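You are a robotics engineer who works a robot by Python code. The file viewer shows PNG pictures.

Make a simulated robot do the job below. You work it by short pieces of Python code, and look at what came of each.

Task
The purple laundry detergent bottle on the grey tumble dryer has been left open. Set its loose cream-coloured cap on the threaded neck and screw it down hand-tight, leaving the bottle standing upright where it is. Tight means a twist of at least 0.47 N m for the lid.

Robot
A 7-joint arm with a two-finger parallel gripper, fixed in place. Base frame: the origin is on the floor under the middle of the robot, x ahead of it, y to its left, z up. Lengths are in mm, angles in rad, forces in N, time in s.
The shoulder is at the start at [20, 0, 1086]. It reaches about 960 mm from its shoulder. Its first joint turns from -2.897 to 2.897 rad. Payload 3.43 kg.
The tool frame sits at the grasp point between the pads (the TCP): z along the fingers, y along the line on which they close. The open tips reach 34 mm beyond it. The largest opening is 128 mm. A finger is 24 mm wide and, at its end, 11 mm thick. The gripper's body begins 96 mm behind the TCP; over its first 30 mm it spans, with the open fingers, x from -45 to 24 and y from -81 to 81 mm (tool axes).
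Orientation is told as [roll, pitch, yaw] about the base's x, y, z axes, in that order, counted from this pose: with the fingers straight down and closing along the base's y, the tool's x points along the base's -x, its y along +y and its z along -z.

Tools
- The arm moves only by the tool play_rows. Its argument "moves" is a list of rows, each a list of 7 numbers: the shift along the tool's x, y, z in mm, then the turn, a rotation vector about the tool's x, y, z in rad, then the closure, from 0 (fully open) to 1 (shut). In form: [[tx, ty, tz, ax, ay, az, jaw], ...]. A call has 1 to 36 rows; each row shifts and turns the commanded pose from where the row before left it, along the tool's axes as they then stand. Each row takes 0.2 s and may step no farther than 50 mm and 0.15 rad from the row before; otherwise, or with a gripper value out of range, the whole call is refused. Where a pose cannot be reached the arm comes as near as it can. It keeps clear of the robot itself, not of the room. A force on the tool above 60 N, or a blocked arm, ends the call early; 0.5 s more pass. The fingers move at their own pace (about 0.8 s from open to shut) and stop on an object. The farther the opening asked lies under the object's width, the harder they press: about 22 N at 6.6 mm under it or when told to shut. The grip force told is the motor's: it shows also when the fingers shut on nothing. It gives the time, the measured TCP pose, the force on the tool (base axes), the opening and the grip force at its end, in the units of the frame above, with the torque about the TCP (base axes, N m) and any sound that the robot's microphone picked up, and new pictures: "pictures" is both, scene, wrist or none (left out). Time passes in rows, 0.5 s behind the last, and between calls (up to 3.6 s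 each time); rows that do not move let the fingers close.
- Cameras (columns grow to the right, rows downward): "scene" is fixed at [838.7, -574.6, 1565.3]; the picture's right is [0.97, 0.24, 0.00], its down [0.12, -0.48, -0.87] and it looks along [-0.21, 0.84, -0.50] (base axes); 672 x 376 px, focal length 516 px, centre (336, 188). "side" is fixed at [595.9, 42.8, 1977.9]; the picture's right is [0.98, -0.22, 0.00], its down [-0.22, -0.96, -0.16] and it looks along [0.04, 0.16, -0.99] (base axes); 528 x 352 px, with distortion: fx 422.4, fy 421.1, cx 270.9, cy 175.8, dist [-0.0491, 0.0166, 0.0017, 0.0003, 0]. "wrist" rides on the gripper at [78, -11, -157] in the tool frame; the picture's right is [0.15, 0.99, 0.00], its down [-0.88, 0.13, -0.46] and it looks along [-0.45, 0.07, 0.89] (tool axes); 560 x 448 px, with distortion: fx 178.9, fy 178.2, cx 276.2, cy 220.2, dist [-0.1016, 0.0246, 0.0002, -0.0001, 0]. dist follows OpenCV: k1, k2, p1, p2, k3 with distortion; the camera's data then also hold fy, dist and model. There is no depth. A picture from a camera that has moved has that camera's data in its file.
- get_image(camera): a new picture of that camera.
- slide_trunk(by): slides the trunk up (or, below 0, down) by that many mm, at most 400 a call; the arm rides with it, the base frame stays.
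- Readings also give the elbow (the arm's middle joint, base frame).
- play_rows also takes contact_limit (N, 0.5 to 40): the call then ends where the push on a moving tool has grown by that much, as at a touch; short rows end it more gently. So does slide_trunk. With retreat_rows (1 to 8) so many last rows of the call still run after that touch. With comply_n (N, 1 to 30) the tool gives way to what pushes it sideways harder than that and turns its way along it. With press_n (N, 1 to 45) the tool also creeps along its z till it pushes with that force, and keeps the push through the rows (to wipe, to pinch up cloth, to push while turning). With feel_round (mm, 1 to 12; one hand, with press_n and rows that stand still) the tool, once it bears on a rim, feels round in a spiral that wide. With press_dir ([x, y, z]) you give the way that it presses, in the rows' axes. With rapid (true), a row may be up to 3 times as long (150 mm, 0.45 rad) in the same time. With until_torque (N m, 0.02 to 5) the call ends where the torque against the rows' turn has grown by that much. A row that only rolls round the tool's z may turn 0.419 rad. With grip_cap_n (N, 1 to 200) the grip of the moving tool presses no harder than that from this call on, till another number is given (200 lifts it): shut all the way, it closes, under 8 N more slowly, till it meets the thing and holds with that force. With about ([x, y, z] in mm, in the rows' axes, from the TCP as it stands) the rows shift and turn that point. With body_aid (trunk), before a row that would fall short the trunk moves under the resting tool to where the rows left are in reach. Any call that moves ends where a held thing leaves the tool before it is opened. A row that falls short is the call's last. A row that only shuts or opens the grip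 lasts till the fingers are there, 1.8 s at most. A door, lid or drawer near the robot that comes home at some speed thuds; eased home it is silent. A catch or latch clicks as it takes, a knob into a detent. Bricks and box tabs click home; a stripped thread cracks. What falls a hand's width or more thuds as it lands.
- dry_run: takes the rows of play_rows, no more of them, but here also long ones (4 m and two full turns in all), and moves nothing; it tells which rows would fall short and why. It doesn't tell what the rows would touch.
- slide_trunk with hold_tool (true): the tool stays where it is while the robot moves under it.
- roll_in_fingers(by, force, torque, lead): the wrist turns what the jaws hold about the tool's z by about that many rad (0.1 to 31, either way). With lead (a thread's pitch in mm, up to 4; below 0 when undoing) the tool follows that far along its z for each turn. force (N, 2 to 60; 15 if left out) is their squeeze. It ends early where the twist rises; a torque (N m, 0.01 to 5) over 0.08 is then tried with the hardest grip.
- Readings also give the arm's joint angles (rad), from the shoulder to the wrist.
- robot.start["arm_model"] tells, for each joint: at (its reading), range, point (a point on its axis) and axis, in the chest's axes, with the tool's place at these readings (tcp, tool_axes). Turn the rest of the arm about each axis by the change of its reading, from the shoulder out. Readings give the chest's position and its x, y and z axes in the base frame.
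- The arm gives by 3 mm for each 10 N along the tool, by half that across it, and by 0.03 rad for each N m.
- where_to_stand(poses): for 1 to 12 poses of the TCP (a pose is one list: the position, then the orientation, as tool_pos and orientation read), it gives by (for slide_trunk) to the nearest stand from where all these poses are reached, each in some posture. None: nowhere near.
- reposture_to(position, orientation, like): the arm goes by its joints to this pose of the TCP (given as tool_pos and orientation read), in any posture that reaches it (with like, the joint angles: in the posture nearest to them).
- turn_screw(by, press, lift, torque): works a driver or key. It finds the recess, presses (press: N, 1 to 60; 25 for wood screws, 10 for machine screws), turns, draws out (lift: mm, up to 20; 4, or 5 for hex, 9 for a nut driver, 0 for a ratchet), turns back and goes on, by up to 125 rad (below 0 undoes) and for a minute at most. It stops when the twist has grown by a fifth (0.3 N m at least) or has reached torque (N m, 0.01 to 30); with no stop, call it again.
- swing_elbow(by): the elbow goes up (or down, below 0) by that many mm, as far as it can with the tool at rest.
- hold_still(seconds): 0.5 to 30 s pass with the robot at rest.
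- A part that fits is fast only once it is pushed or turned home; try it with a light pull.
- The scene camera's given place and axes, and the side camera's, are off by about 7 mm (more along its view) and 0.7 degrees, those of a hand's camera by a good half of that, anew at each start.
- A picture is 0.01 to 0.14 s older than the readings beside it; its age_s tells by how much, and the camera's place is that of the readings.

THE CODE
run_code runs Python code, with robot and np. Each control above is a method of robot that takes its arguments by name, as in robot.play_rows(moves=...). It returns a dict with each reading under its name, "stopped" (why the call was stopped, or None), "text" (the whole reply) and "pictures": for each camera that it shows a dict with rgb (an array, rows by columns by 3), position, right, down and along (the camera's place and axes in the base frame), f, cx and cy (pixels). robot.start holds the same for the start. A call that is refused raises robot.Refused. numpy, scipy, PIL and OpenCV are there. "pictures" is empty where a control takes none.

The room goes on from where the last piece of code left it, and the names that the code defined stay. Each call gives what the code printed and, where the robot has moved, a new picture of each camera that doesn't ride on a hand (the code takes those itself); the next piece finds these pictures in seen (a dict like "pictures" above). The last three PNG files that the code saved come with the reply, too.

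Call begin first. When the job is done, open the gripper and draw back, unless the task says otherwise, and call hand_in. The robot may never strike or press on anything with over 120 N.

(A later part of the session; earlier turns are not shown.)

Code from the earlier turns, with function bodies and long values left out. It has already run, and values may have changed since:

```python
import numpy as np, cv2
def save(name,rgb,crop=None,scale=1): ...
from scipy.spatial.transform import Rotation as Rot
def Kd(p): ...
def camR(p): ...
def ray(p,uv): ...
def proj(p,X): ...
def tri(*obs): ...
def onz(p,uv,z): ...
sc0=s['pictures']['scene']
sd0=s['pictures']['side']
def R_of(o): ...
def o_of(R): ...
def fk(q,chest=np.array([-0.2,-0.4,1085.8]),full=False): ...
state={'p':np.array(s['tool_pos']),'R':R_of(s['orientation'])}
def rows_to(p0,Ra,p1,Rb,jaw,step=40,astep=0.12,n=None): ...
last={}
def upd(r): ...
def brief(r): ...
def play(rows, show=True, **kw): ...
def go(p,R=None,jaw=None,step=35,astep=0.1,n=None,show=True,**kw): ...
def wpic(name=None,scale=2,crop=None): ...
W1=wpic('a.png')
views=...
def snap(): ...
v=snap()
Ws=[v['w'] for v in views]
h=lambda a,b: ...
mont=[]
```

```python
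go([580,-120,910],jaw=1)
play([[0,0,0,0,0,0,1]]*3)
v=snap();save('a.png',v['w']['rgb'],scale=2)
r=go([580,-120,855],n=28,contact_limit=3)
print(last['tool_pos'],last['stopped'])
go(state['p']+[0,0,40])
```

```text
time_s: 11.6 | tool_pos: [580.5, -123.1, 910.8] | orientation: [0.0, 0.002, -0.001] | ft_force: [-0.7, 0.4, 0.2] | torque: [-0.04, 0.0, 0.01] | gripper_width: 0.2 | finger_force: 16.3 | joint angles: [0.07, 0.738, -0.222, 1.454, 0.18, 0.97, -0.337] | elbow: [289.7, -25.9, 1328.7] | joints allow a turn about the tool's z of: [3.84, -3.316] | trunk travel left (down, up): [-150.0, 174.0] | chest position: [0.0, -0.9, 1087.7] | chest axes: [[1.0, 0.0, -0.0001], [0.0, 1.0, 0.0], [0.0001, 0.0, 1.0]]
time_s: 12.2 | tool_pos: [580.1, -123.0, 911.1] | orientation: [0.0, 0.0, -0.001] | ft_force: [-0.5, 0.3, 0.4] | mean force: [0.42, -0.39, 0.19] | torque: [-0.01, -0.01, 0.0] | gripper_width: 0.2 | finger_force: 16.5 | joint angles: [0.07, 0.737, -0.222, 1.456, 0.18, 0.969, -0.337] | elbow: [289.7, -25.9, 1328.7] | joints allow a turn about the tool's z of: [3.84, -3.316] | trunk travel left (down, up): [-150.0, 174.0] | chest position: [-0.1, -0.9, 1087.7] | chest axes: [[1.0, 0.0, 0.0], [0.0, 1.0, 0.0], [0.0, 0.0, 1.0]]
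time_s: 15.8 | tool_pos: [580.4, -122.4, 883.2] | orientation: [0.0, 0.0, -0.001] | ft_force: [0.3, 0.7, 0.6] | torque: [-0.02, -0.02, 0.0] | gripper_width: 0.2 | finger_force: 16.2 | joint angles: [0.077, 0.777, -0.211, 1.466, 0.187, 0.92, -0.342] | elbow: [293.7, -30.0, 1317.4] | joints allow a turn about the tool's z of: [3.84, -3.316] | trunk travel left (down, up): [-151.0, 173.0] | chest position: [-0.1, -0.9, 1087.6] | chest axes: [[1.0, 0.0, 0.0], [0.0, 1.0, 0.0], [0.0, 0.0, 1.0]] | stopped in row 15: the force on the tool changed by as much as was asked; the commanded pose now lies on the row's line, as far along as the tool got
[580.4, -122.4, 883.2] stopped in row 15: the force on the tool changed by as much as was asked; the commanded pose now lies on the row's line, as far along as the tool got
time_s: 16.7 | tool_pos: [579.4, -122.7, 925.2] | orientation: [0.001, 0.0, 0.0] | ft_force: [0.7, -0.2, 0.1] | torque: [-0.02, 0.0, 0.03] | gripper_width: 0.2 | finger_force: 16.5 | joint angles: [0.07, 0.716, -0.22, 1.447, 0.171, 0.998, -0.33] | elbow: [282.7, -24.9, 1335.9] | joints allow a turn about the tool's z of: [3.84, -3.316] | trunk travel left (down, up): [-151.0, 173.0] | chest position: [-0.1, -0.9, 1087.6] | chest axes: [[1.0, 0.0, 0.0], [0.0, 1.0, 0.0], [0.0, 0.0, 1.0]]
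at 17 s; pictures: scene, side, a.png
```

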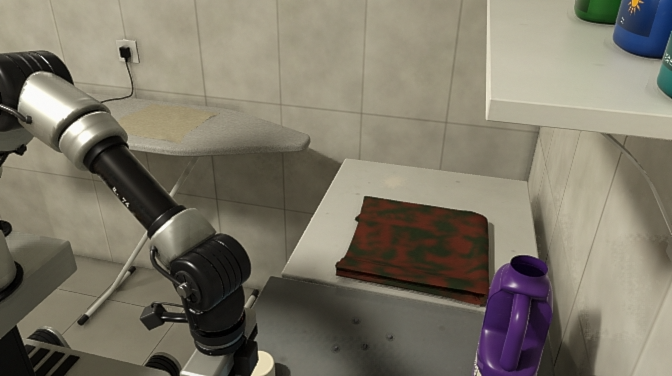

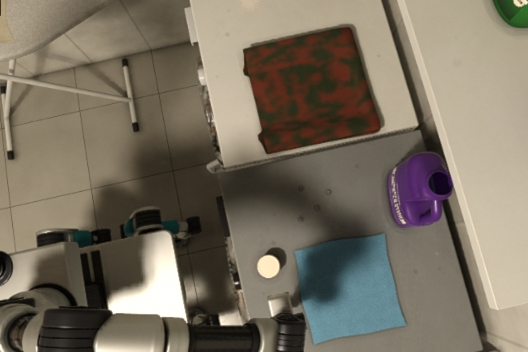

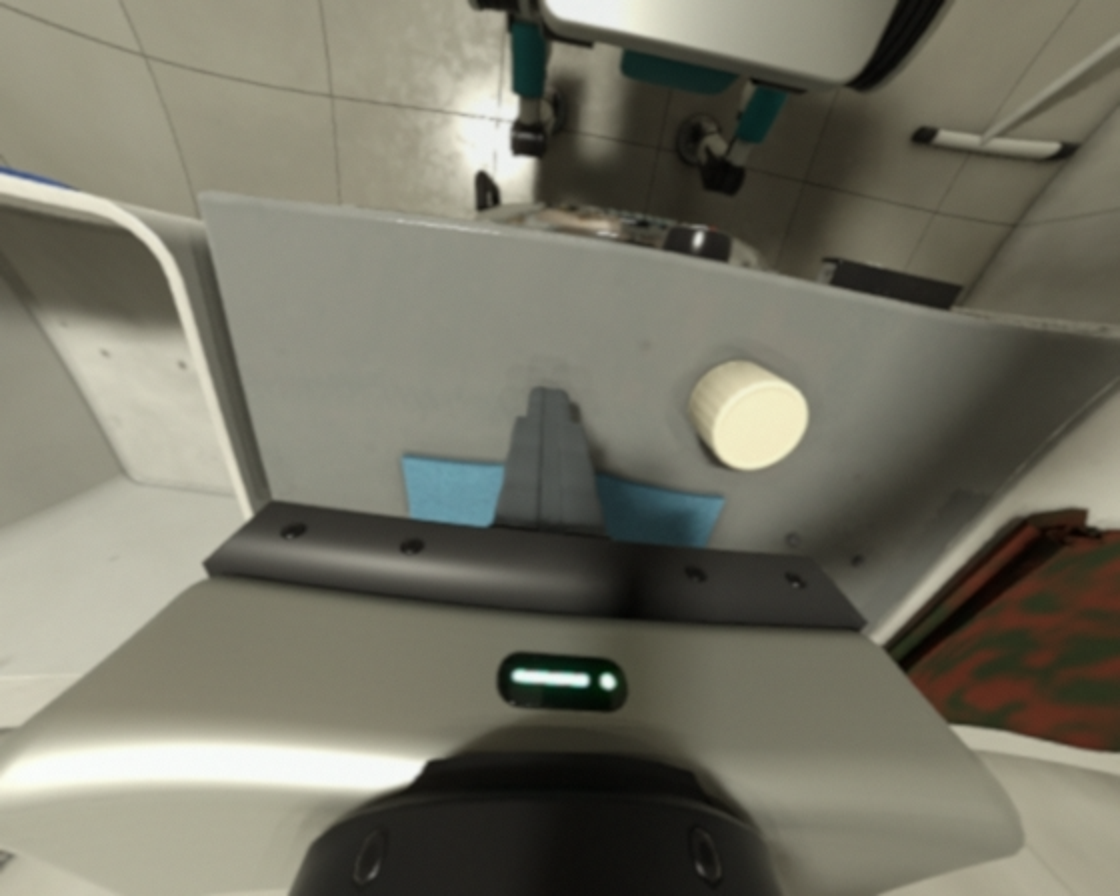

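```python
def RH(yaw,tilt=0.0): return R_of([0,-np.pi/2+tilt,yaw])
go([580,-60,1080],R_of([0,0,0]),jaw=1)
rows=rows_to(state['p'],state['R'],[760,70,1150],RH(0.09),1,n=20)
print(robot.dry_run(moves=rows)['text'])
play(rows)
v=snap();save('a.png',v['w']['rgb'],scale=2)
```

```text
time_s: 18.1 | tool_pos: [580.8, -59.9, 1081.2] | orientation: [-0.001, -0.002, -0.001] | ft_force: [0.3, -0.1, -0.9] | torque: [-0.03, -0.01, 0.02] | gripper_width: 0.2 | finger_force: 16.9 | joint angles: [-0.038, 0.543, -0.225, 1.271, 0.117, 1.337, -0.18] | elbow: [234.3, -1.7, 1378.6] | joints allow a turn about the tool's z of: [3.491, -3.142] | trunk travel left (down, up): [-151.0, 173.0] | chest position: [0.0, -1.0, 1087.6] | chest axes: [[1.0, 0.0, -0.0001], [0.0, 1.0, 0.0001], [0.0001, -0.0001, 1.0]]
every row is in reach
time_s: 22.6 | tool_pos: [759.2, 70.5, 1150.1] | orientation: [-1.564, -1.565, 1.654] | ft_force: [0.1, 0.3, -0.3] | torque: [-0.01, -0.02, 0.0] | gripper_width: 0.2 | finger_force: 15.7 | joint angles: [0.295, 0.609, 0.511, 1.808, 0.061, -0.799, -0.332] | elbow: [247.0, -51.5, 1364.3] | joints allow a turn about the tool's z of: [5.411, -5.411] | trunk travel left (down, up): [-151.0, 173.0] | chest position: [-0.1, -0.9, 1087.2] | chest axes: [[1.0, 0.0, 0.0], [0.0, 1.0, 0.0], [0.0, 0.0, 1.0]]
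at 23 s; pictures: scene, side, a.png
```

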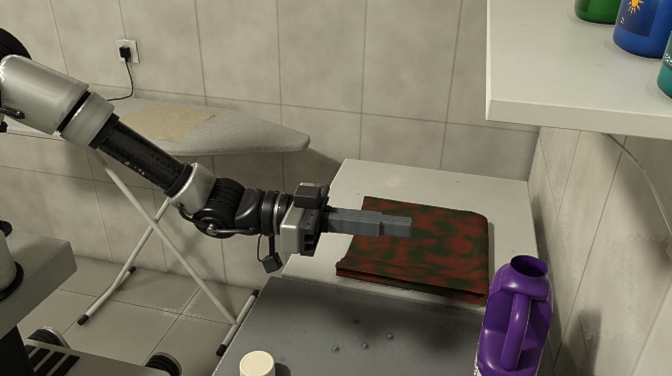

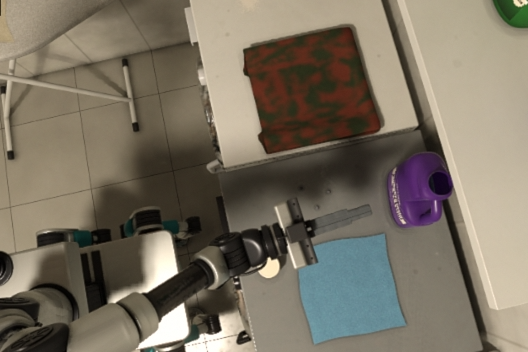

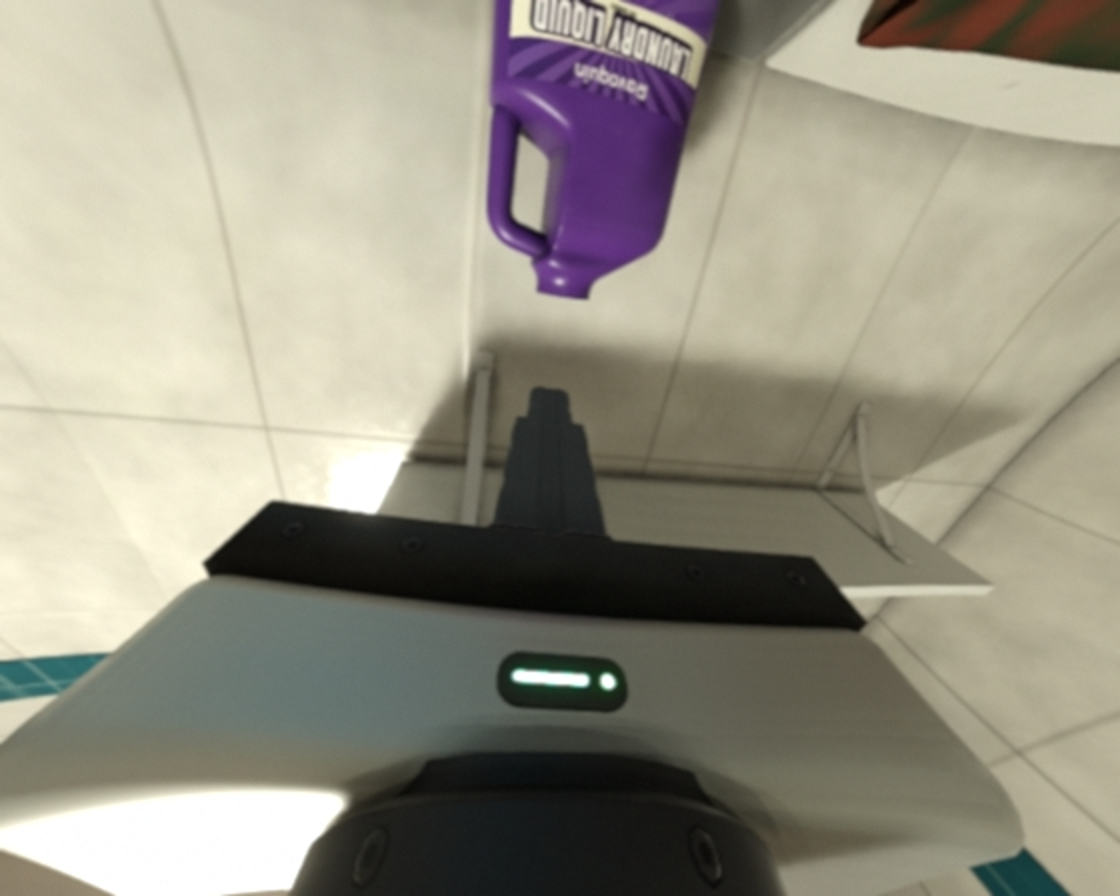

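```python
go([880,80,1150],RH(0.09));v=snap();save('a.png',v['w']['rgb'],scale=2)
go([870,0,1130],RH(0.45));v=snap();save('b.png',v['w']['rgb'],scale=2)
go([870,170,1130],RH(-0.25));v=snap();save('c.png',v['w']['rgb'],scale=2)
```

```text
time_s: 23.9 | tool_pos: [879.4, 78.1, 1150.9] | orientation: [-1.677, -1.564, 1.77] | ft_force: [0.2, 0.1, -0.2] | torque: [-0.01, 0.0, -0.02] | gripper_width: 0.2 | finger_force: 15.6 | joint angles: [0.164, 0.887, 0.445, 1.267, 0.068, -0.546, -0.403] | elbow: [320.5, -36.4, 1287.1] | joints allow a turn about the tool's z of: [5.585, -5.585] | trunk travel left (down, up): [-151.0, 173.0] | chest position: [-0.1, -0.9, 1087.2] | chest axes: [[1.0, 0.0, 0.0], [0.0, 1.0, 0.0], [0.0, 0.0, 1.0]]
time_s: 25.3 | tool_pos: [870.3, -0.5, 1131.6] | orientation: [0.185, -1.57, 0.267] | ft_force: [0.0, 0.4, 0.3] | torque: [0.02, 0.02, -0.01] | gripper_width: 0.2 | finger_force: 16.4 | joint angles: [0.62, 1.122, 0.925, 1.152, -1.41, -0.375, 0.517] | elbow: [307.4, -169.1, 1222.5] | joints allow a turn about the tool's z of: [2.443, -3.665] | trunk travel left (down, up): [-151.0, 173.0] | chest position: [-0.1, -0.9, 1087.1] | chest axes: [[1.0, -0.0001, 0.0], [0.0001, 1.0, 0.0], [0.0, 0.0, 1.0]]
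time_s: 27.4 | tool_pos: [871.2, 170.4, 1132.4] | orientation: [2.501, -1.562, -2.752] | ft_force: [-1.0, 0.0, 0.1] | torque: [0.02, 0.02, 0.0] | gripper_width: 0.2 | finger_force: 16.3 | joint angles: [-0.19, 1.018, 0.361, 1.04, 0.829, -0.878, -0.983] | elbow: [335.8, 76.1, 1246.6] | joints allow a turn about the tool's z of: [5.061, -2.269] | trunk travel left (down, up): [-151.0, 173.0] | chest position: [-0.1, -0.9, 1088.0] | chest axes: [[1.0, 0.0001, 0.0], [-0.0001, 1.0, 0.0], [0.0, 0.0, 1.0]]
at 27 s; pictures: scene, side, a.png, b.png, c.png
```

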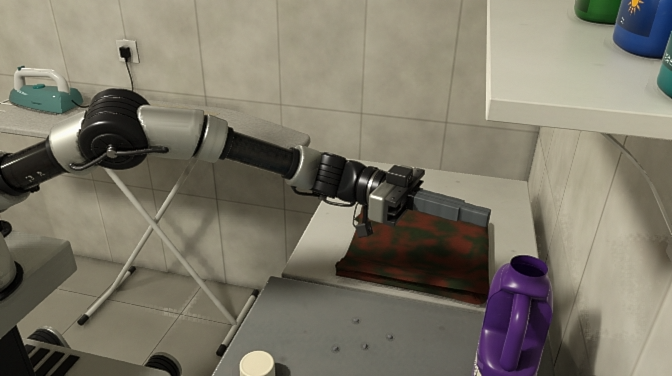

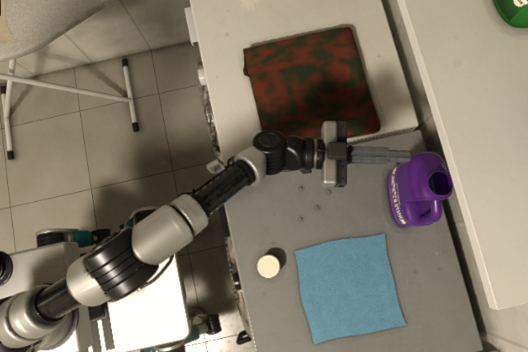

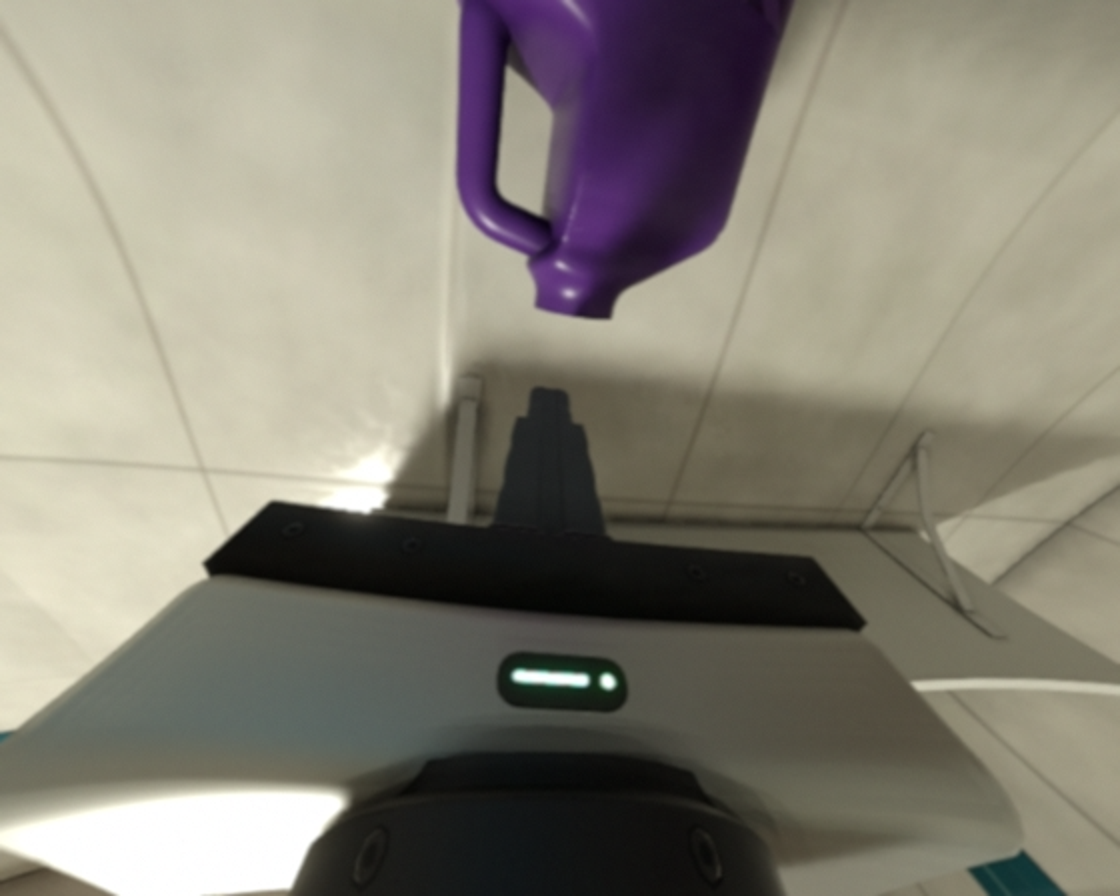

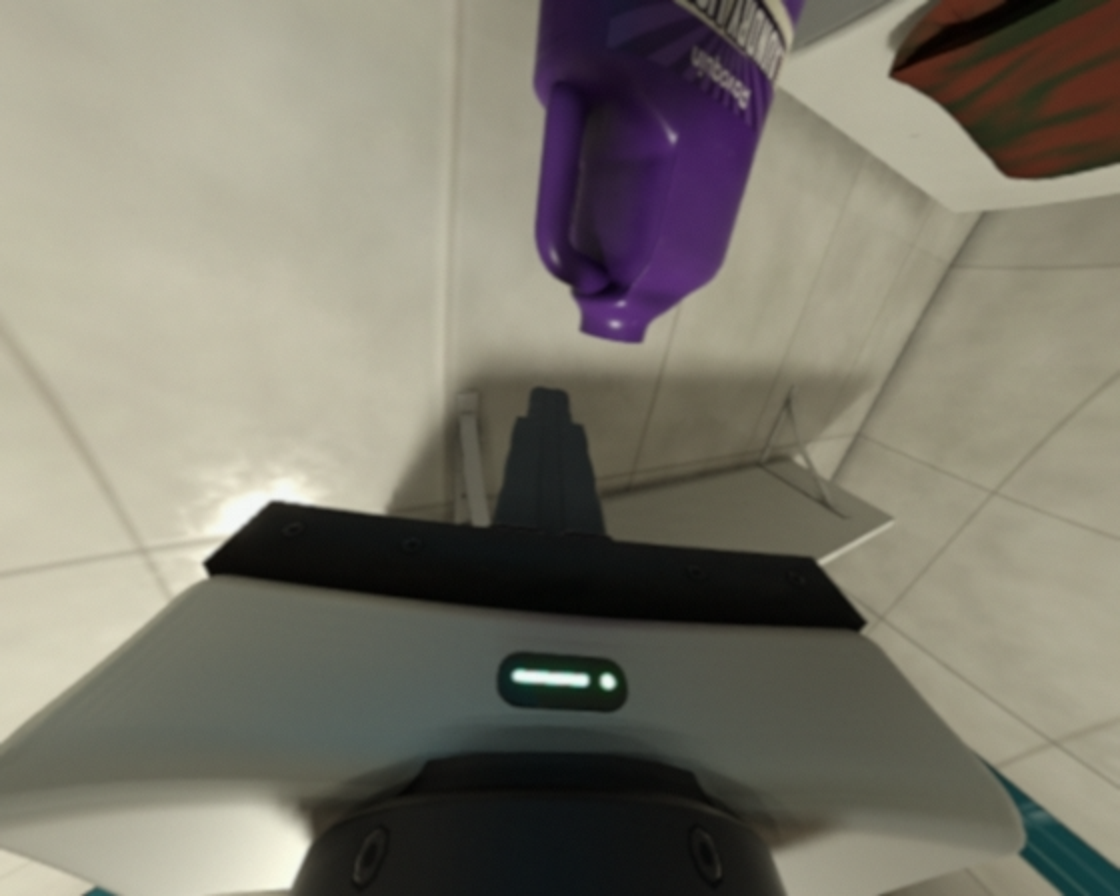

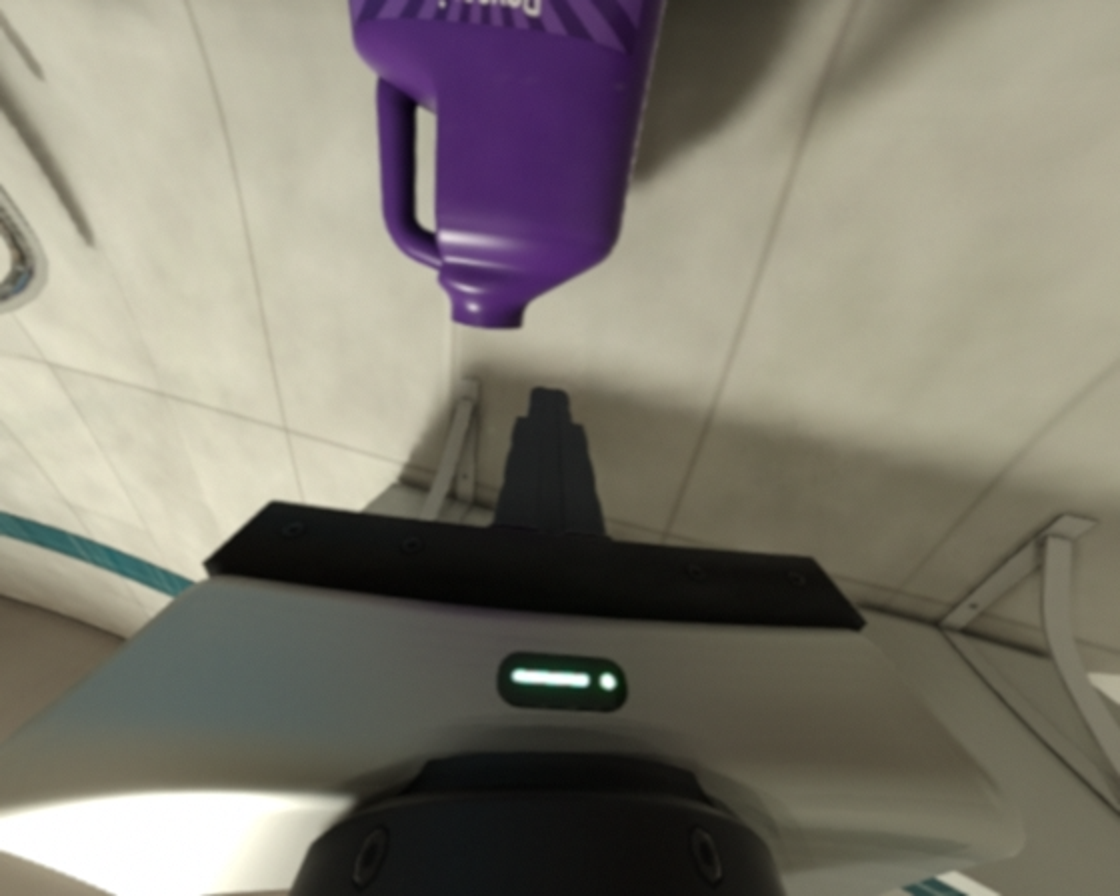

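```python
print(len(views))
print('neck',tri((views[5]['w'],h(563,295.5)),(views[6]['w'],h(573,313)),(views[7]['w'],h(611,336.5)),(views[8]['w'],h(487,324))))
def tipbox(v):
    return np.array([v['p']+v['R']@np.array([a,b,34]) for a,b in [(-12,-11),(-12,11),(12,11),(12,-11)]])
def crop_draw(p,c,half,sc,polys=(),pts=()):
    c=np.round(c).astype(int)
    im=np.pad(p['rgb'],((60,60),(60,60),(0,0)))[c[1]-half+60:c[1]+half+60,c[0]-half+60:c[0]+half+60]
    im=cv2.resize(im,None,fx=sc,fy=sc,interpolation=cv2.INTER_CUBIC).copy()
    f=lambda u:(((np.asarray(u)-(c-half))+0.5)*sc-0.5)
    for P in polys: cv2.polylines(im,[np.round(f(proj(p,P))*16).astype(np.int32)],True,(255,60,0),1,cv2.LINE_AA,4)
    for u in pts: cv2.circle(im,tuple(np.round(f(u)).astype(int)),2,(0,255,0),-1)
    cv2.putText(im,str(tuple(int(a) for a in c-half)),(3,14),0,0.45,(255,255,0),1)
    return im
for key,name in [('sc','a.png'),('sd','b.png')]:
    ims=[crop_draw(views[i][key],proj(views[i][key],tipbox(views[i])).mean(0),25,10,[tipbox(views[i])]) for i in [5,6,7,8]]
    save(name,np.vstack([np.hstack(ims[:2]),np.hstack(ims[2:])]))
v=views[4];save('c.png',np.hstack([crop_draw(views[i]['w'],np.array([275,200]),80 if 0 else 55,8,[tipbox(views[i])]) for i in [4,6]]))
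```

```text
9
neck (array([ 964.2,   91.7, 1100.9]), [1.7, 0.9, 0.3, 2.6])
at 27 s; pictures: a.png, b.png, c.png
```

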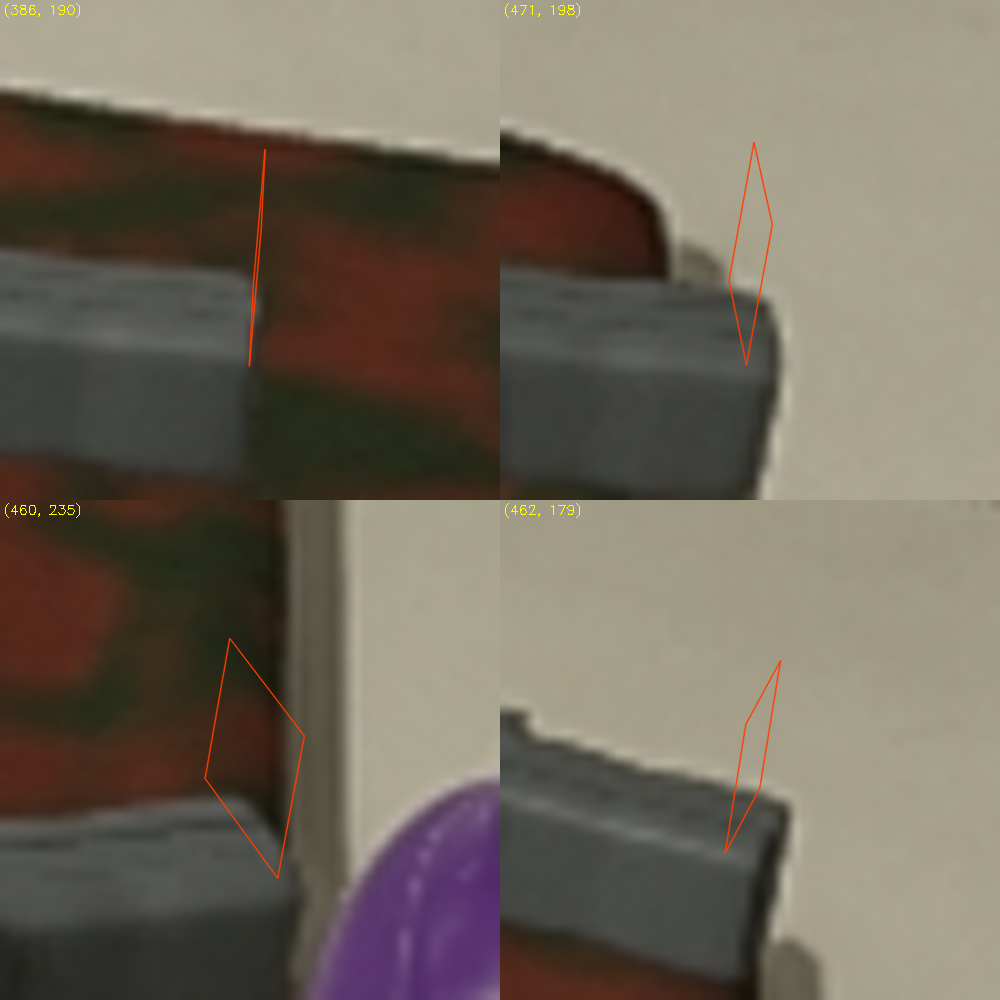

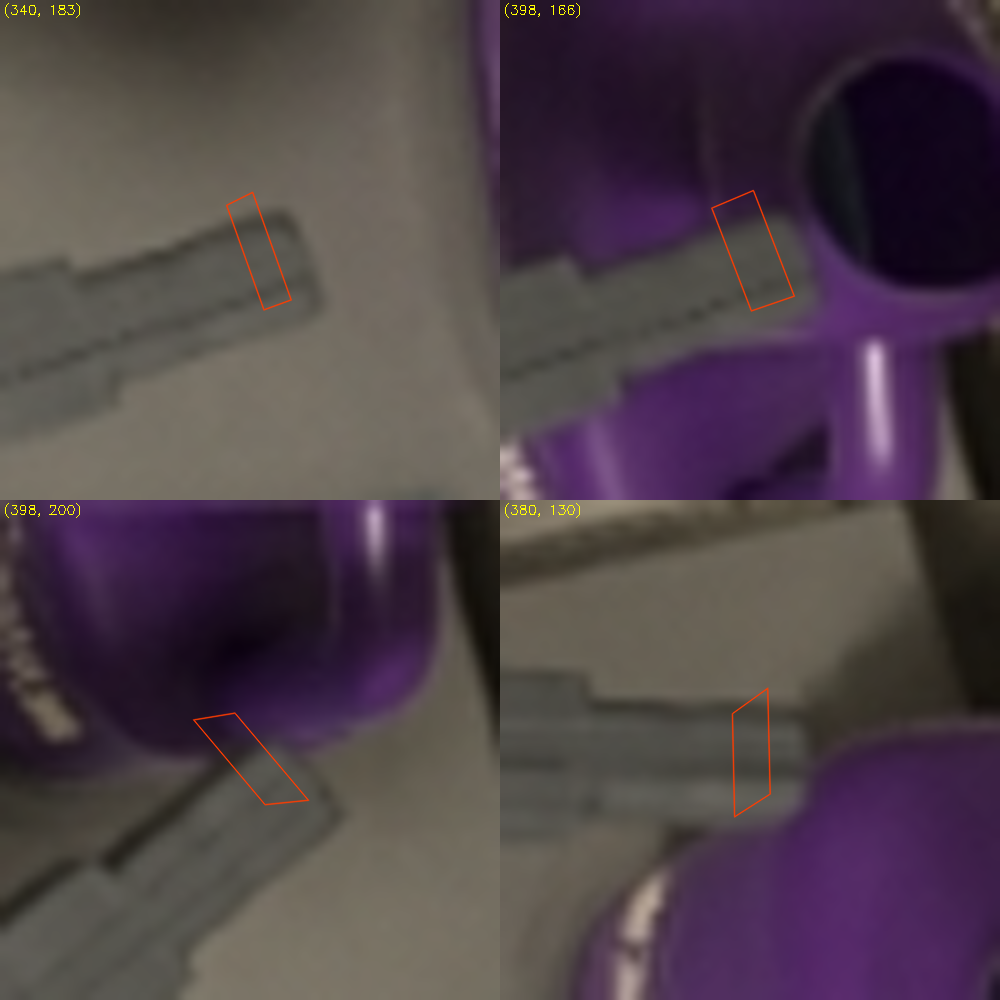

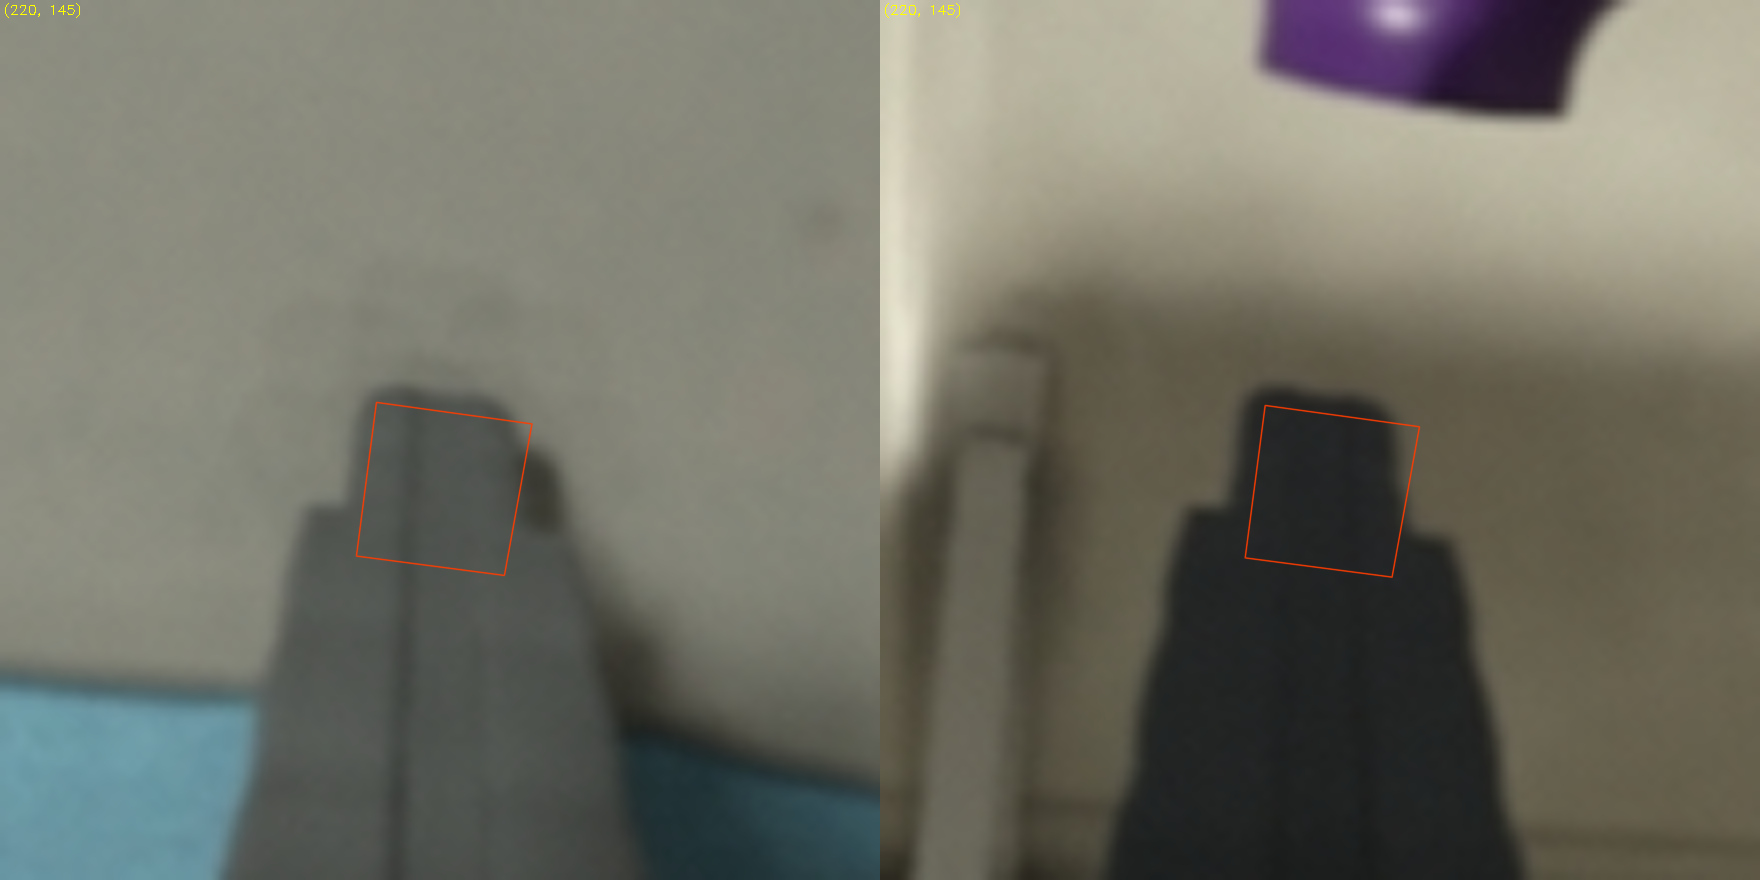

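```python
from scipy.optimize import least_squares
def corr(p,d):
    q=dict(p);R=camR(p);R2=R@Rot.from_rotvec(d[3:6]).as_matrix()
    q['position']=np.array(p['position'])+R@d[:3];q['right'],q['down'],q['along']=R2.T
    return q
T=lambda i,x:views[i]['p']+views[i]['R']@np.array(x,float)
known=[('sd',sd0,T(5,(-12,0,34)),(370.2,208.3)),('sd',sd0,T(6,(-12,0,34)),(428.5,191.8)),('sd',sd0,T(7,(-12,0,34)),(428.8,227.3)),('sd',sd0,T(8,(-12,0,34)),(410.3,155.7)),
('sc',sc0,T(5,(-12,0,34)),(411,221.3)),('sc',sc0,T(6,(-12,0,34)),(498,231.3)),('sc',sc0,T(7,(-12,0,34)),(486.7,269)),('sc',sc0,T(8,(-12,0,34)),(488.8,212.1))]
for i in [4,5,6,7]: known.append(('w',views[i]['w'],T(i,(12,0,34)),(274.2,193.6)))
W=[v['w'] for v in views]
cc=lambda c,u:((u[0]+.5)/8-.5+c[0]-35,(u[1]+.5)/8-.5+c[1]-35)
pts={'neck':[('sc',sc0,(528.8,265.6)),('sd',sd0,(440.3,182.9)),('w',W[5],h(563,295.5)),('w',W[6],h(573,313)),('w',W[7],h(611,336.5)),('w',W[8],h(487,324))],
'cap':[('sc',sc0,(256.5,361.5)),('sd',sd0,(268,266)),('w',W[0],cc((280,189),(282,297))),('w',W[1],cc((296,111),(280,282))),('w',W[2],cc((196,157),(250,280))),('w',W[3],cc((362,181),(317,305)))],
'd1':[('sc',sc0,(335.5,348.3)),('sd',sd0,(300.7,218.6)),('w',W[0],h(638,487)),('w',W[1],h(682,395)),('w',W[2],h(526,455)),('w',W[3],h(771,486))],
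'd2':[('sc',sc0,(355.5,320)),('sd',sd0,(301.2,187.8)),('w',W[1],h(760,430)),('w',W[2],h(613,486)),('w',W[3],h(832,509))],
'c1':[('w',W[0],h(321,413)),('w',W[1],h(284,295)),('w',W[2],h(151,368)),('w',W[4],h(402,456)),('sd',sd0,(313.7,343.5))],
'c2':[('w',W[0],h(571,447)),('w',W[1],h(599,340)),('w',W[4],h(724,497)),('sd',sd0,(294.3,250.5))],
'sp':[('w',W[0],h(485,326)),('w',W[1],h(494,167)),('w',W[2],h(313,257)),('w',W[3],h(634,302)),('w',W[4],h(646,345)),('sd',sd0,(263.2,293))]}
zs={'d1':851,'d2':851,'c1':851,'c2':851,'sp':849.5}
def ba():
    names=list(pts)
    x0=np.concatenate([np.zeros(18)]+[tri(*[(p,u) for _,p,u in pts[n]])[0] for n in names])
    def res(x):
        D={'sc':x[:6],'sd':x[6:12],'w':x[12:18]};r=[]
        for k,p,X,u in known: r+=list((proj(corr(p,D[k]),X)[0]-u)/0.6)
        for j,n in enumerate(names):
            X=x[18+3*j:21+3*j]
            for k,p,u in pts[n]: r+=list((proj(corr(p,D[k]),X)[0]-u)/0.6)
            if n in zs: r.append((X[2]-zs[n])/1.0)
        for k,f in [('sc',1),('sd',1),('w',.6)]: r+=list(D[k]/(f*np.array([6,6,12,.012,.012,.012])))
        return np.array(r)
    o=least_squares(res,x0,x_scale='jac');x=o.x
    cov=np.linalg.inv(o.jac.T@o.jac)
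    print('rms',np.sqrt(np.mean(o.fun**2)).round(2),'max',np.abs(o.fun).max().round(1))
    for j,n in enumerate(names): print(n,x[18+3*j:21+3*j].round(1),np.sqrt(np.diag(cov))[18+3*j:21+3*j].round(1))
    return {'sc':x[:6],'sd':x[6:12],'w':x[12:18]},{n:x[18+3*j:21+3*j] for j,n in enumerate(names)}
D,PX=ba();print({k:v.round(3) for k,v in D.items()})
def circ(c,r,n=48): 
    a=np.linspace(0,2*np.pi,n,endpoint=False);return np.array(c)+np.stack([r*np.cos(a),r*np.sin(a),0*a],1)
ims=[]
for k,p in [('w',W[1]),('w',W[2]),('w',W[3]),('w',W[4]),('sd',sd0),('sc',sc0)]:
    q=corr(p,D[k]);c=PX['cap'];ims.append(crop_draw(q,proj(q,c-[0,0,15])[0],35,7,[circ(c,30),circ([c[0],c[1],850],30)]))
save('a.png',np.vstack([np.hstack(ims[:3]),np.hstack(ims[3:])]))
ims=[]
for k,p in [('w',W[5]),('w',W[6]),('w',W[7]),('w',W[8]),('sd',sd0),('sc',sc0)]:
    q=corr(p,D[k]);c=PX['neck'];ims.append(crop_draw(q,proj(q,c)[0],35,7,[circ(c,26)]))
save('b.png',np.vstack([np.hstack(ims[:3]),np.hstack(ims[3:])]))
```

```text
rms 0.73 max 2.4
neck [ 965.8   96.8 1103.4] [0.7 0.6 0.6]
cap [568.6  -0.  887.9] [0.6 0.5 1.2]
d1 [678.8  99.5 851. ] [0.8 0.8 0.8]
d2 [699.1 180.1 851.1] [0.9 1.  0.9]
c1 [ 638.8 -216.9  851.2] [0.8 0.9 0.9]
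c2 [643.6  22.7 851.3] [0.8 0.7 0.9]
sp [541.2 -66.  849.1] [0.6 0.5 0.8]
{'sc': array([ 3.062e+00, -4.726e+00,  1.270e+01,  1.400e-02, -2.000e-03,
       -2.500e-02]), 'sd': array([ 1.26 , -0.944, -2.141,  0.003, -0.01 , -0.   ]), 'w': array([ 1.994,  1.01 ,  1.227, -0.005,  0.005,  0.012])}
at 27 s; pictures: a.png, b.png
```

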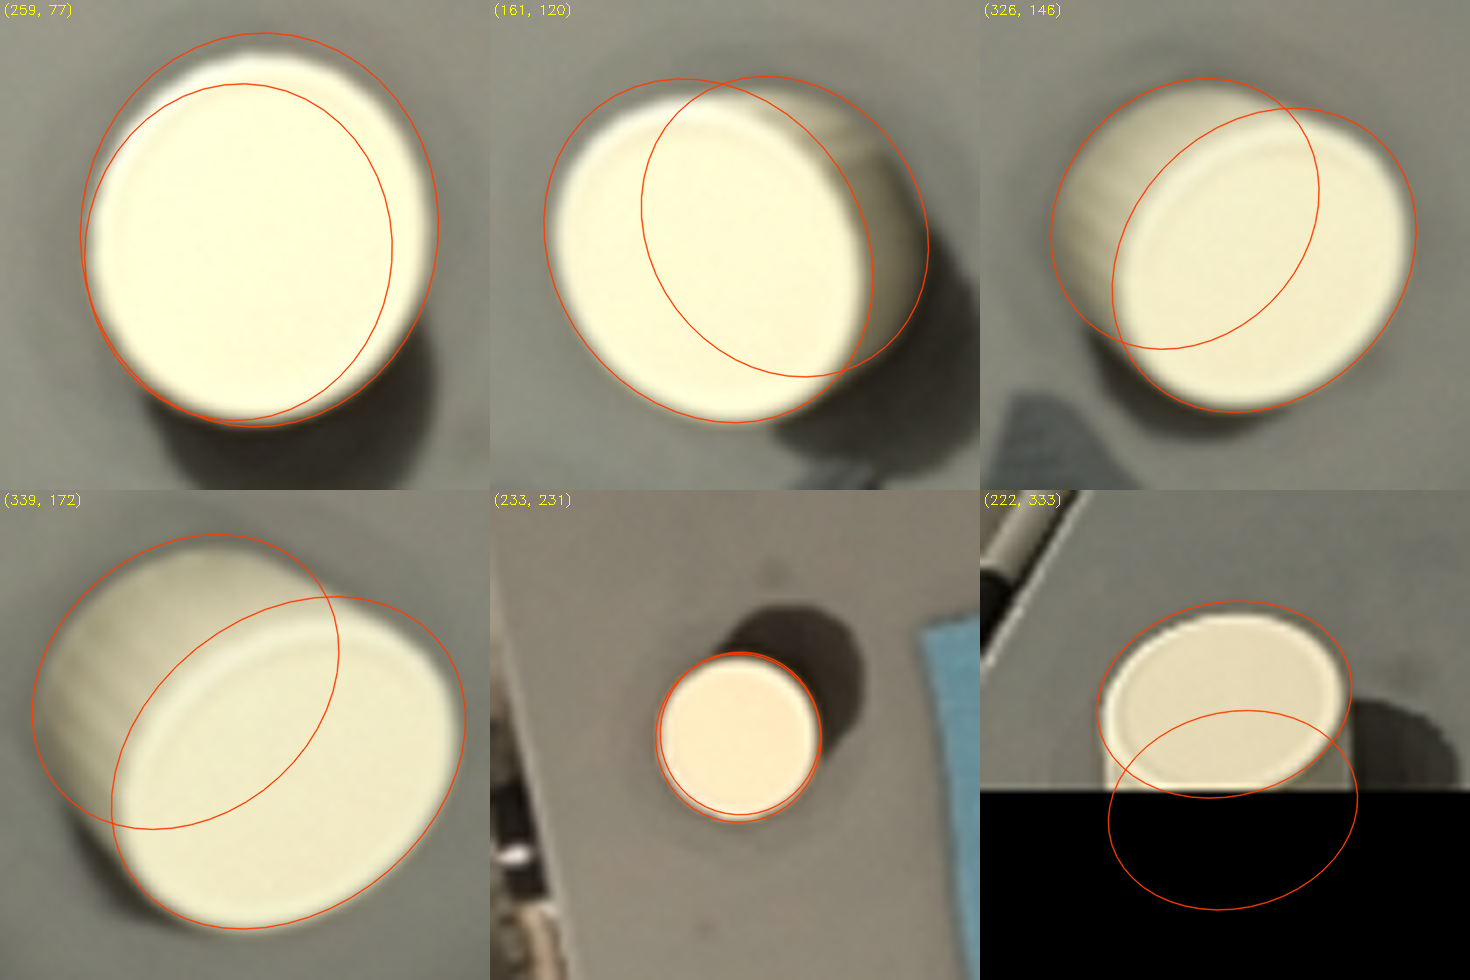

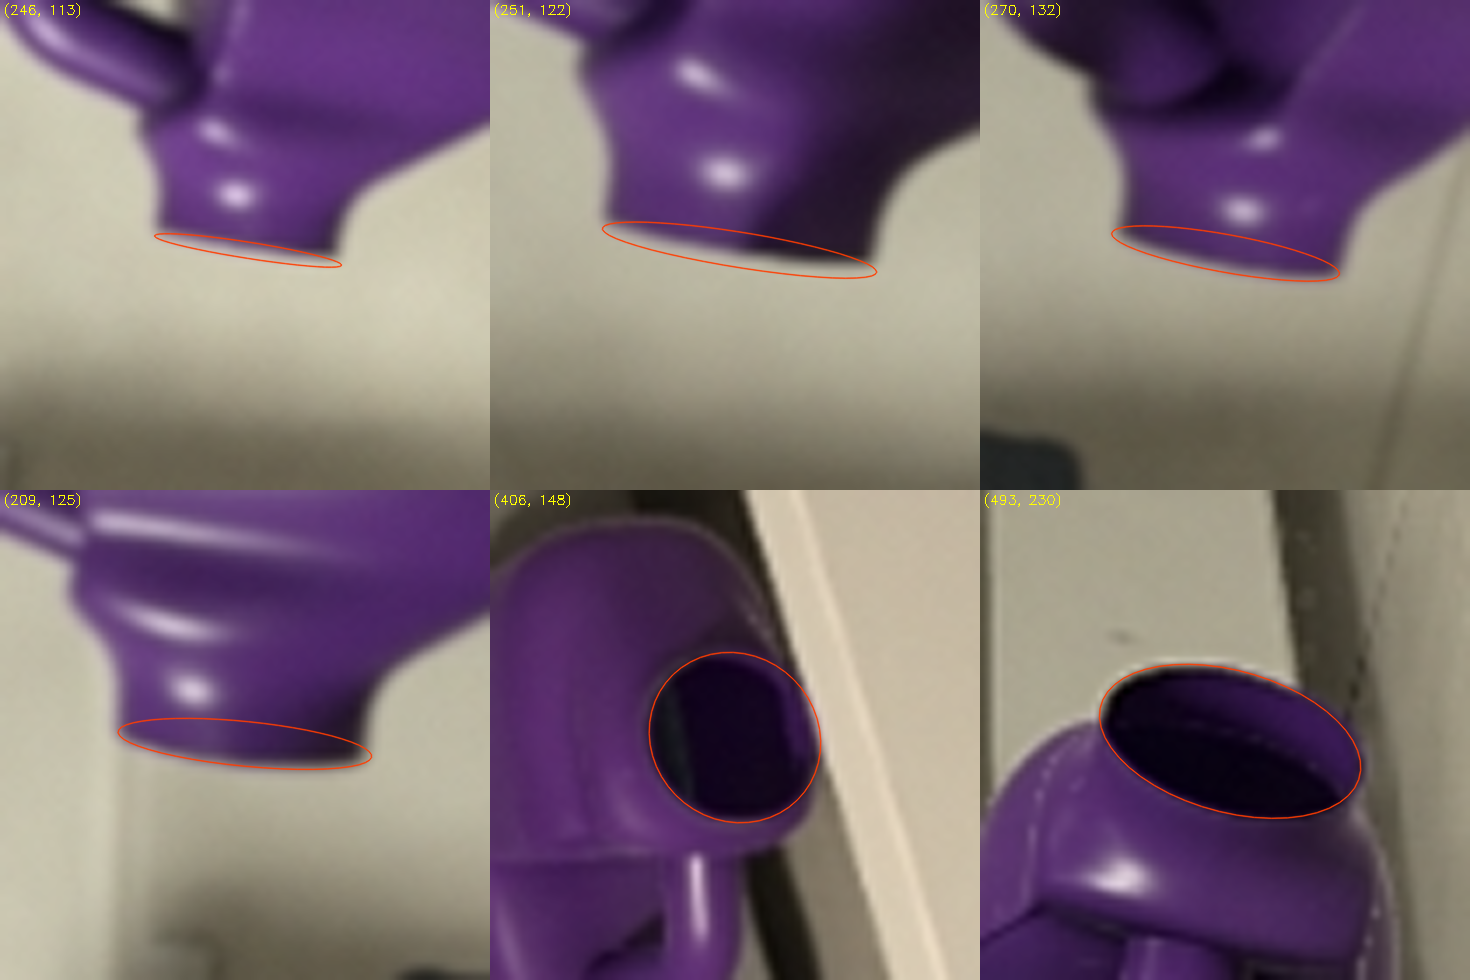

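```python
NECK=np.array([965.8,96.8,1102.]);CAP=np.array([568.8,0,888.]);OFF=18.
Y0=np.arctan2(96.8+0.9,945.8);print(Y0)
def piv(off=None):
    R=R_of(last['orientation']);return np.array(last['tool_pos'])+R@np.array([0,0,OFF if off is None else off])
def yawof(R): return np.arctan2(R[1,2],R[0,2])
def rep(tag=''):
    R=R_of(last['orientation']);F=np.array(last.get('mean force',last['ft_force']));M=np.array(last['torque'])
    Mz=M[2]-np.cross(R[:,2]*OFF,np.array(last['ft_force']))[2]
    print(tag,'t',last['time_s'],'piv',piv().round(1),'yaw %.3f'%yawof(R),'lean',(-R[:2,0]).round(3),'F',F,'M',M,'Mz %.2f'%Mz,'w',last['gripper_width'],last['finger_force'],'q',last['joint angles'],'ch',last['chest position'][2],last['stopped'] or '',last.get('sound',''))
def gopiv(c,yaw,**kw):
    R=RH(yaw);return go(np.array(c,float)-R@np.array([0,0,OFF]),R,**kw)
def arc(dyaw,n,jaw=None,dz=0,**kw):
    # dyaw<0 is clockwise from above; the pivot stays
    if jaw is None: jaw=state['jaw']
    state['jaw']=jaw
    a=-dyaw/n;o=np.array([0,0,OFF]);t=o-Rot.from_rotvec([a,0,0]).as_matrix()@o+np.array([-dz/n,0,0])
    return play([[*map(float,t),float(a),0,0,jaw]]*n,show=False,**kw)
go([820,90,1160],RH(Y0),show=False);rep()
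r=upd(robot.slide_trunk(by=60,hold_tool=True));rep()
r=upd(robot.swing_elbow(by=60));rep()
state['p']=np.array(last['tool_pos']);state['R']=R_of(last['orientation'])
gopiv([965.8,96.8,1155],Y0,show=False);rep()
for d in [0.15,0.15,-0.15,-0.15,-0.15,-0.15,0.3,0.3]:
    arc(d,int(round(abs(d)/0.03)));rep()
v=snap();save('a.png',v['w']['rgb'],scale=2)
```

```text
0.10293370781205158
 t 28.6 piv [ 836.1   92.5 1162. ] yaw 0.099 lean [-0.004  0.005] F [ 0.1  0.1 -0.3] M [ 0.    0.   -0.01] Mz -1.62 w 0.2 16.5 q [0.19, 0.723, 0.454, 1.55, 0.091, -0.674, -0.372] ch 1087.9  
 t 30.1 piv [ 836.1   92.3 1161.8] yaw 0.098 lean [-0.005  0.005] F [ 0.2 -0.3  0.9] M [0.02 0.02 0.  ] Mz 5.73 w 0.2 16.3 q [0.199, 0.824, 0.464, 1.569, 0.038, -0.782, -0.368] ch 1144.7  
 t 30.8 piv [ 836.6   91.8 1162.4] yaw 0.099 lean [-0.007  0.006] F [0.2 0.5 0.3] M [0.01 0.01 0.01] Mz -8.59 w 0.2 16.1 q [0.124, 0.803, 0.351, 1.571, 0.033, -0.784, -0.279] ch 1146.5  
 t 32.2 piv [ 965.6   98.5 1154.2] yaw 0.103 lean [ 0.006 -0.001] F [-0.3 -0.9 -0.2] M [0.02 0.01 0.03] Mz 15.59 w 0.2 16.0 q [0.016, 1.183, 0.314, 0.796, 0.007, -0.386, -0.295] ch 1146.6  
 t 33.7 piv [ 966.    98.5 1154.9] yaw 0.255 lean [0.007 0.001] F [-1.2  0.7  0.7] M [0.01 0.01 0.  ] Mz -17.64 w 0.2 16.1 q [0.164, 1.241, 0.595, 0.761, -0.595, -0.304, 0.005] ch 1146.5  
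 t 35.1 piv [ 966.    99.3 1153.7] yaw 0.401 lean [ 0.007 -0.006] F [-0.7  0.6  0.9] M [ 0.    0.01 -0.06] Mz -14.92 w 0.2 16.1 q [0.211, 1.33, 0.733, 0.614, -1.499, -0.302, 0.754] ch 1146.5  
 t 36.6 piv [ 967.1   96.9 1153.9] yaw 0.260 lean [ 0.003 -0.002] F [ 0.6 -0.7 -0.6] M [ 0.01 -0.05  0.  ] Mz 14.95 w 0.2 16.4 q [0.197, 1.271, 0.703, 0.757, -0.607, -0.29, -0.089] ch 1148.6  
 t 38.1 piv [ 964.9   97.6 1154.9] yaw 0.105 lean [ 0.001 -0.004] F [ 0.2 -0.1  0.7] M [-0.01  0.01 -0.01] Mz 2.16 w 0.2 16.1 q [0.054, 1.196, 0.41, 0.803, -0.003, -0.396, -0.374] ch 1148.6  
 t 39.5 piv [ 965.1   96.9 1153.8] yaw -0.039 lean [ 0.006 -0.003] F [-0.2  0.2 -0.6] M [-0.01 -0.03  0.03] Mz -3.43 w 0.2 16.7 q [-0.07, 1.192, 0.246, 0.766, 0.464, -0.461, -0.649] ch 1148.6  
 t 41.0 piv [ 964.3   97.4 1154.7] yaw -0.195 lean [ 0.006 -0.003] F [0.2 0.1 0.6] M [ 0.    0.02 -0.01] Mz -2.47 w 0.2 16.0 q [-0.152, 1.257, 0.209, 0.627, 0.852, -0.552, -0.984] ch 1148.6  
 t 43.6 piv [ 965.    97.8 1154. ] yaw 0.104 lean [ 0.005 -0.001] F [ 0.4 -0.1 -0.6] M [ 0.    0.   -0.04] Mz 2.50 w 0.2 16.1 q [0.04, 1.189, 0.377, 0.805, 0.005, -0.393, -0.353] ch 1148.6  
 t 46.0 piv [ 966.6   98.  1154.5] yaw 0.404 lean [ 0.001 -0.003] F [-0.4  0.6  0. ] M [ 0.   -0.01 -0.02] Mz -12.78 w 0.2 16.4 q [0.232, 1.351, 0.831, 0.609, -1.599, -0.274, 0.756] ch 1144.3
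at 46 s; pictures: scene, side, a.png
```

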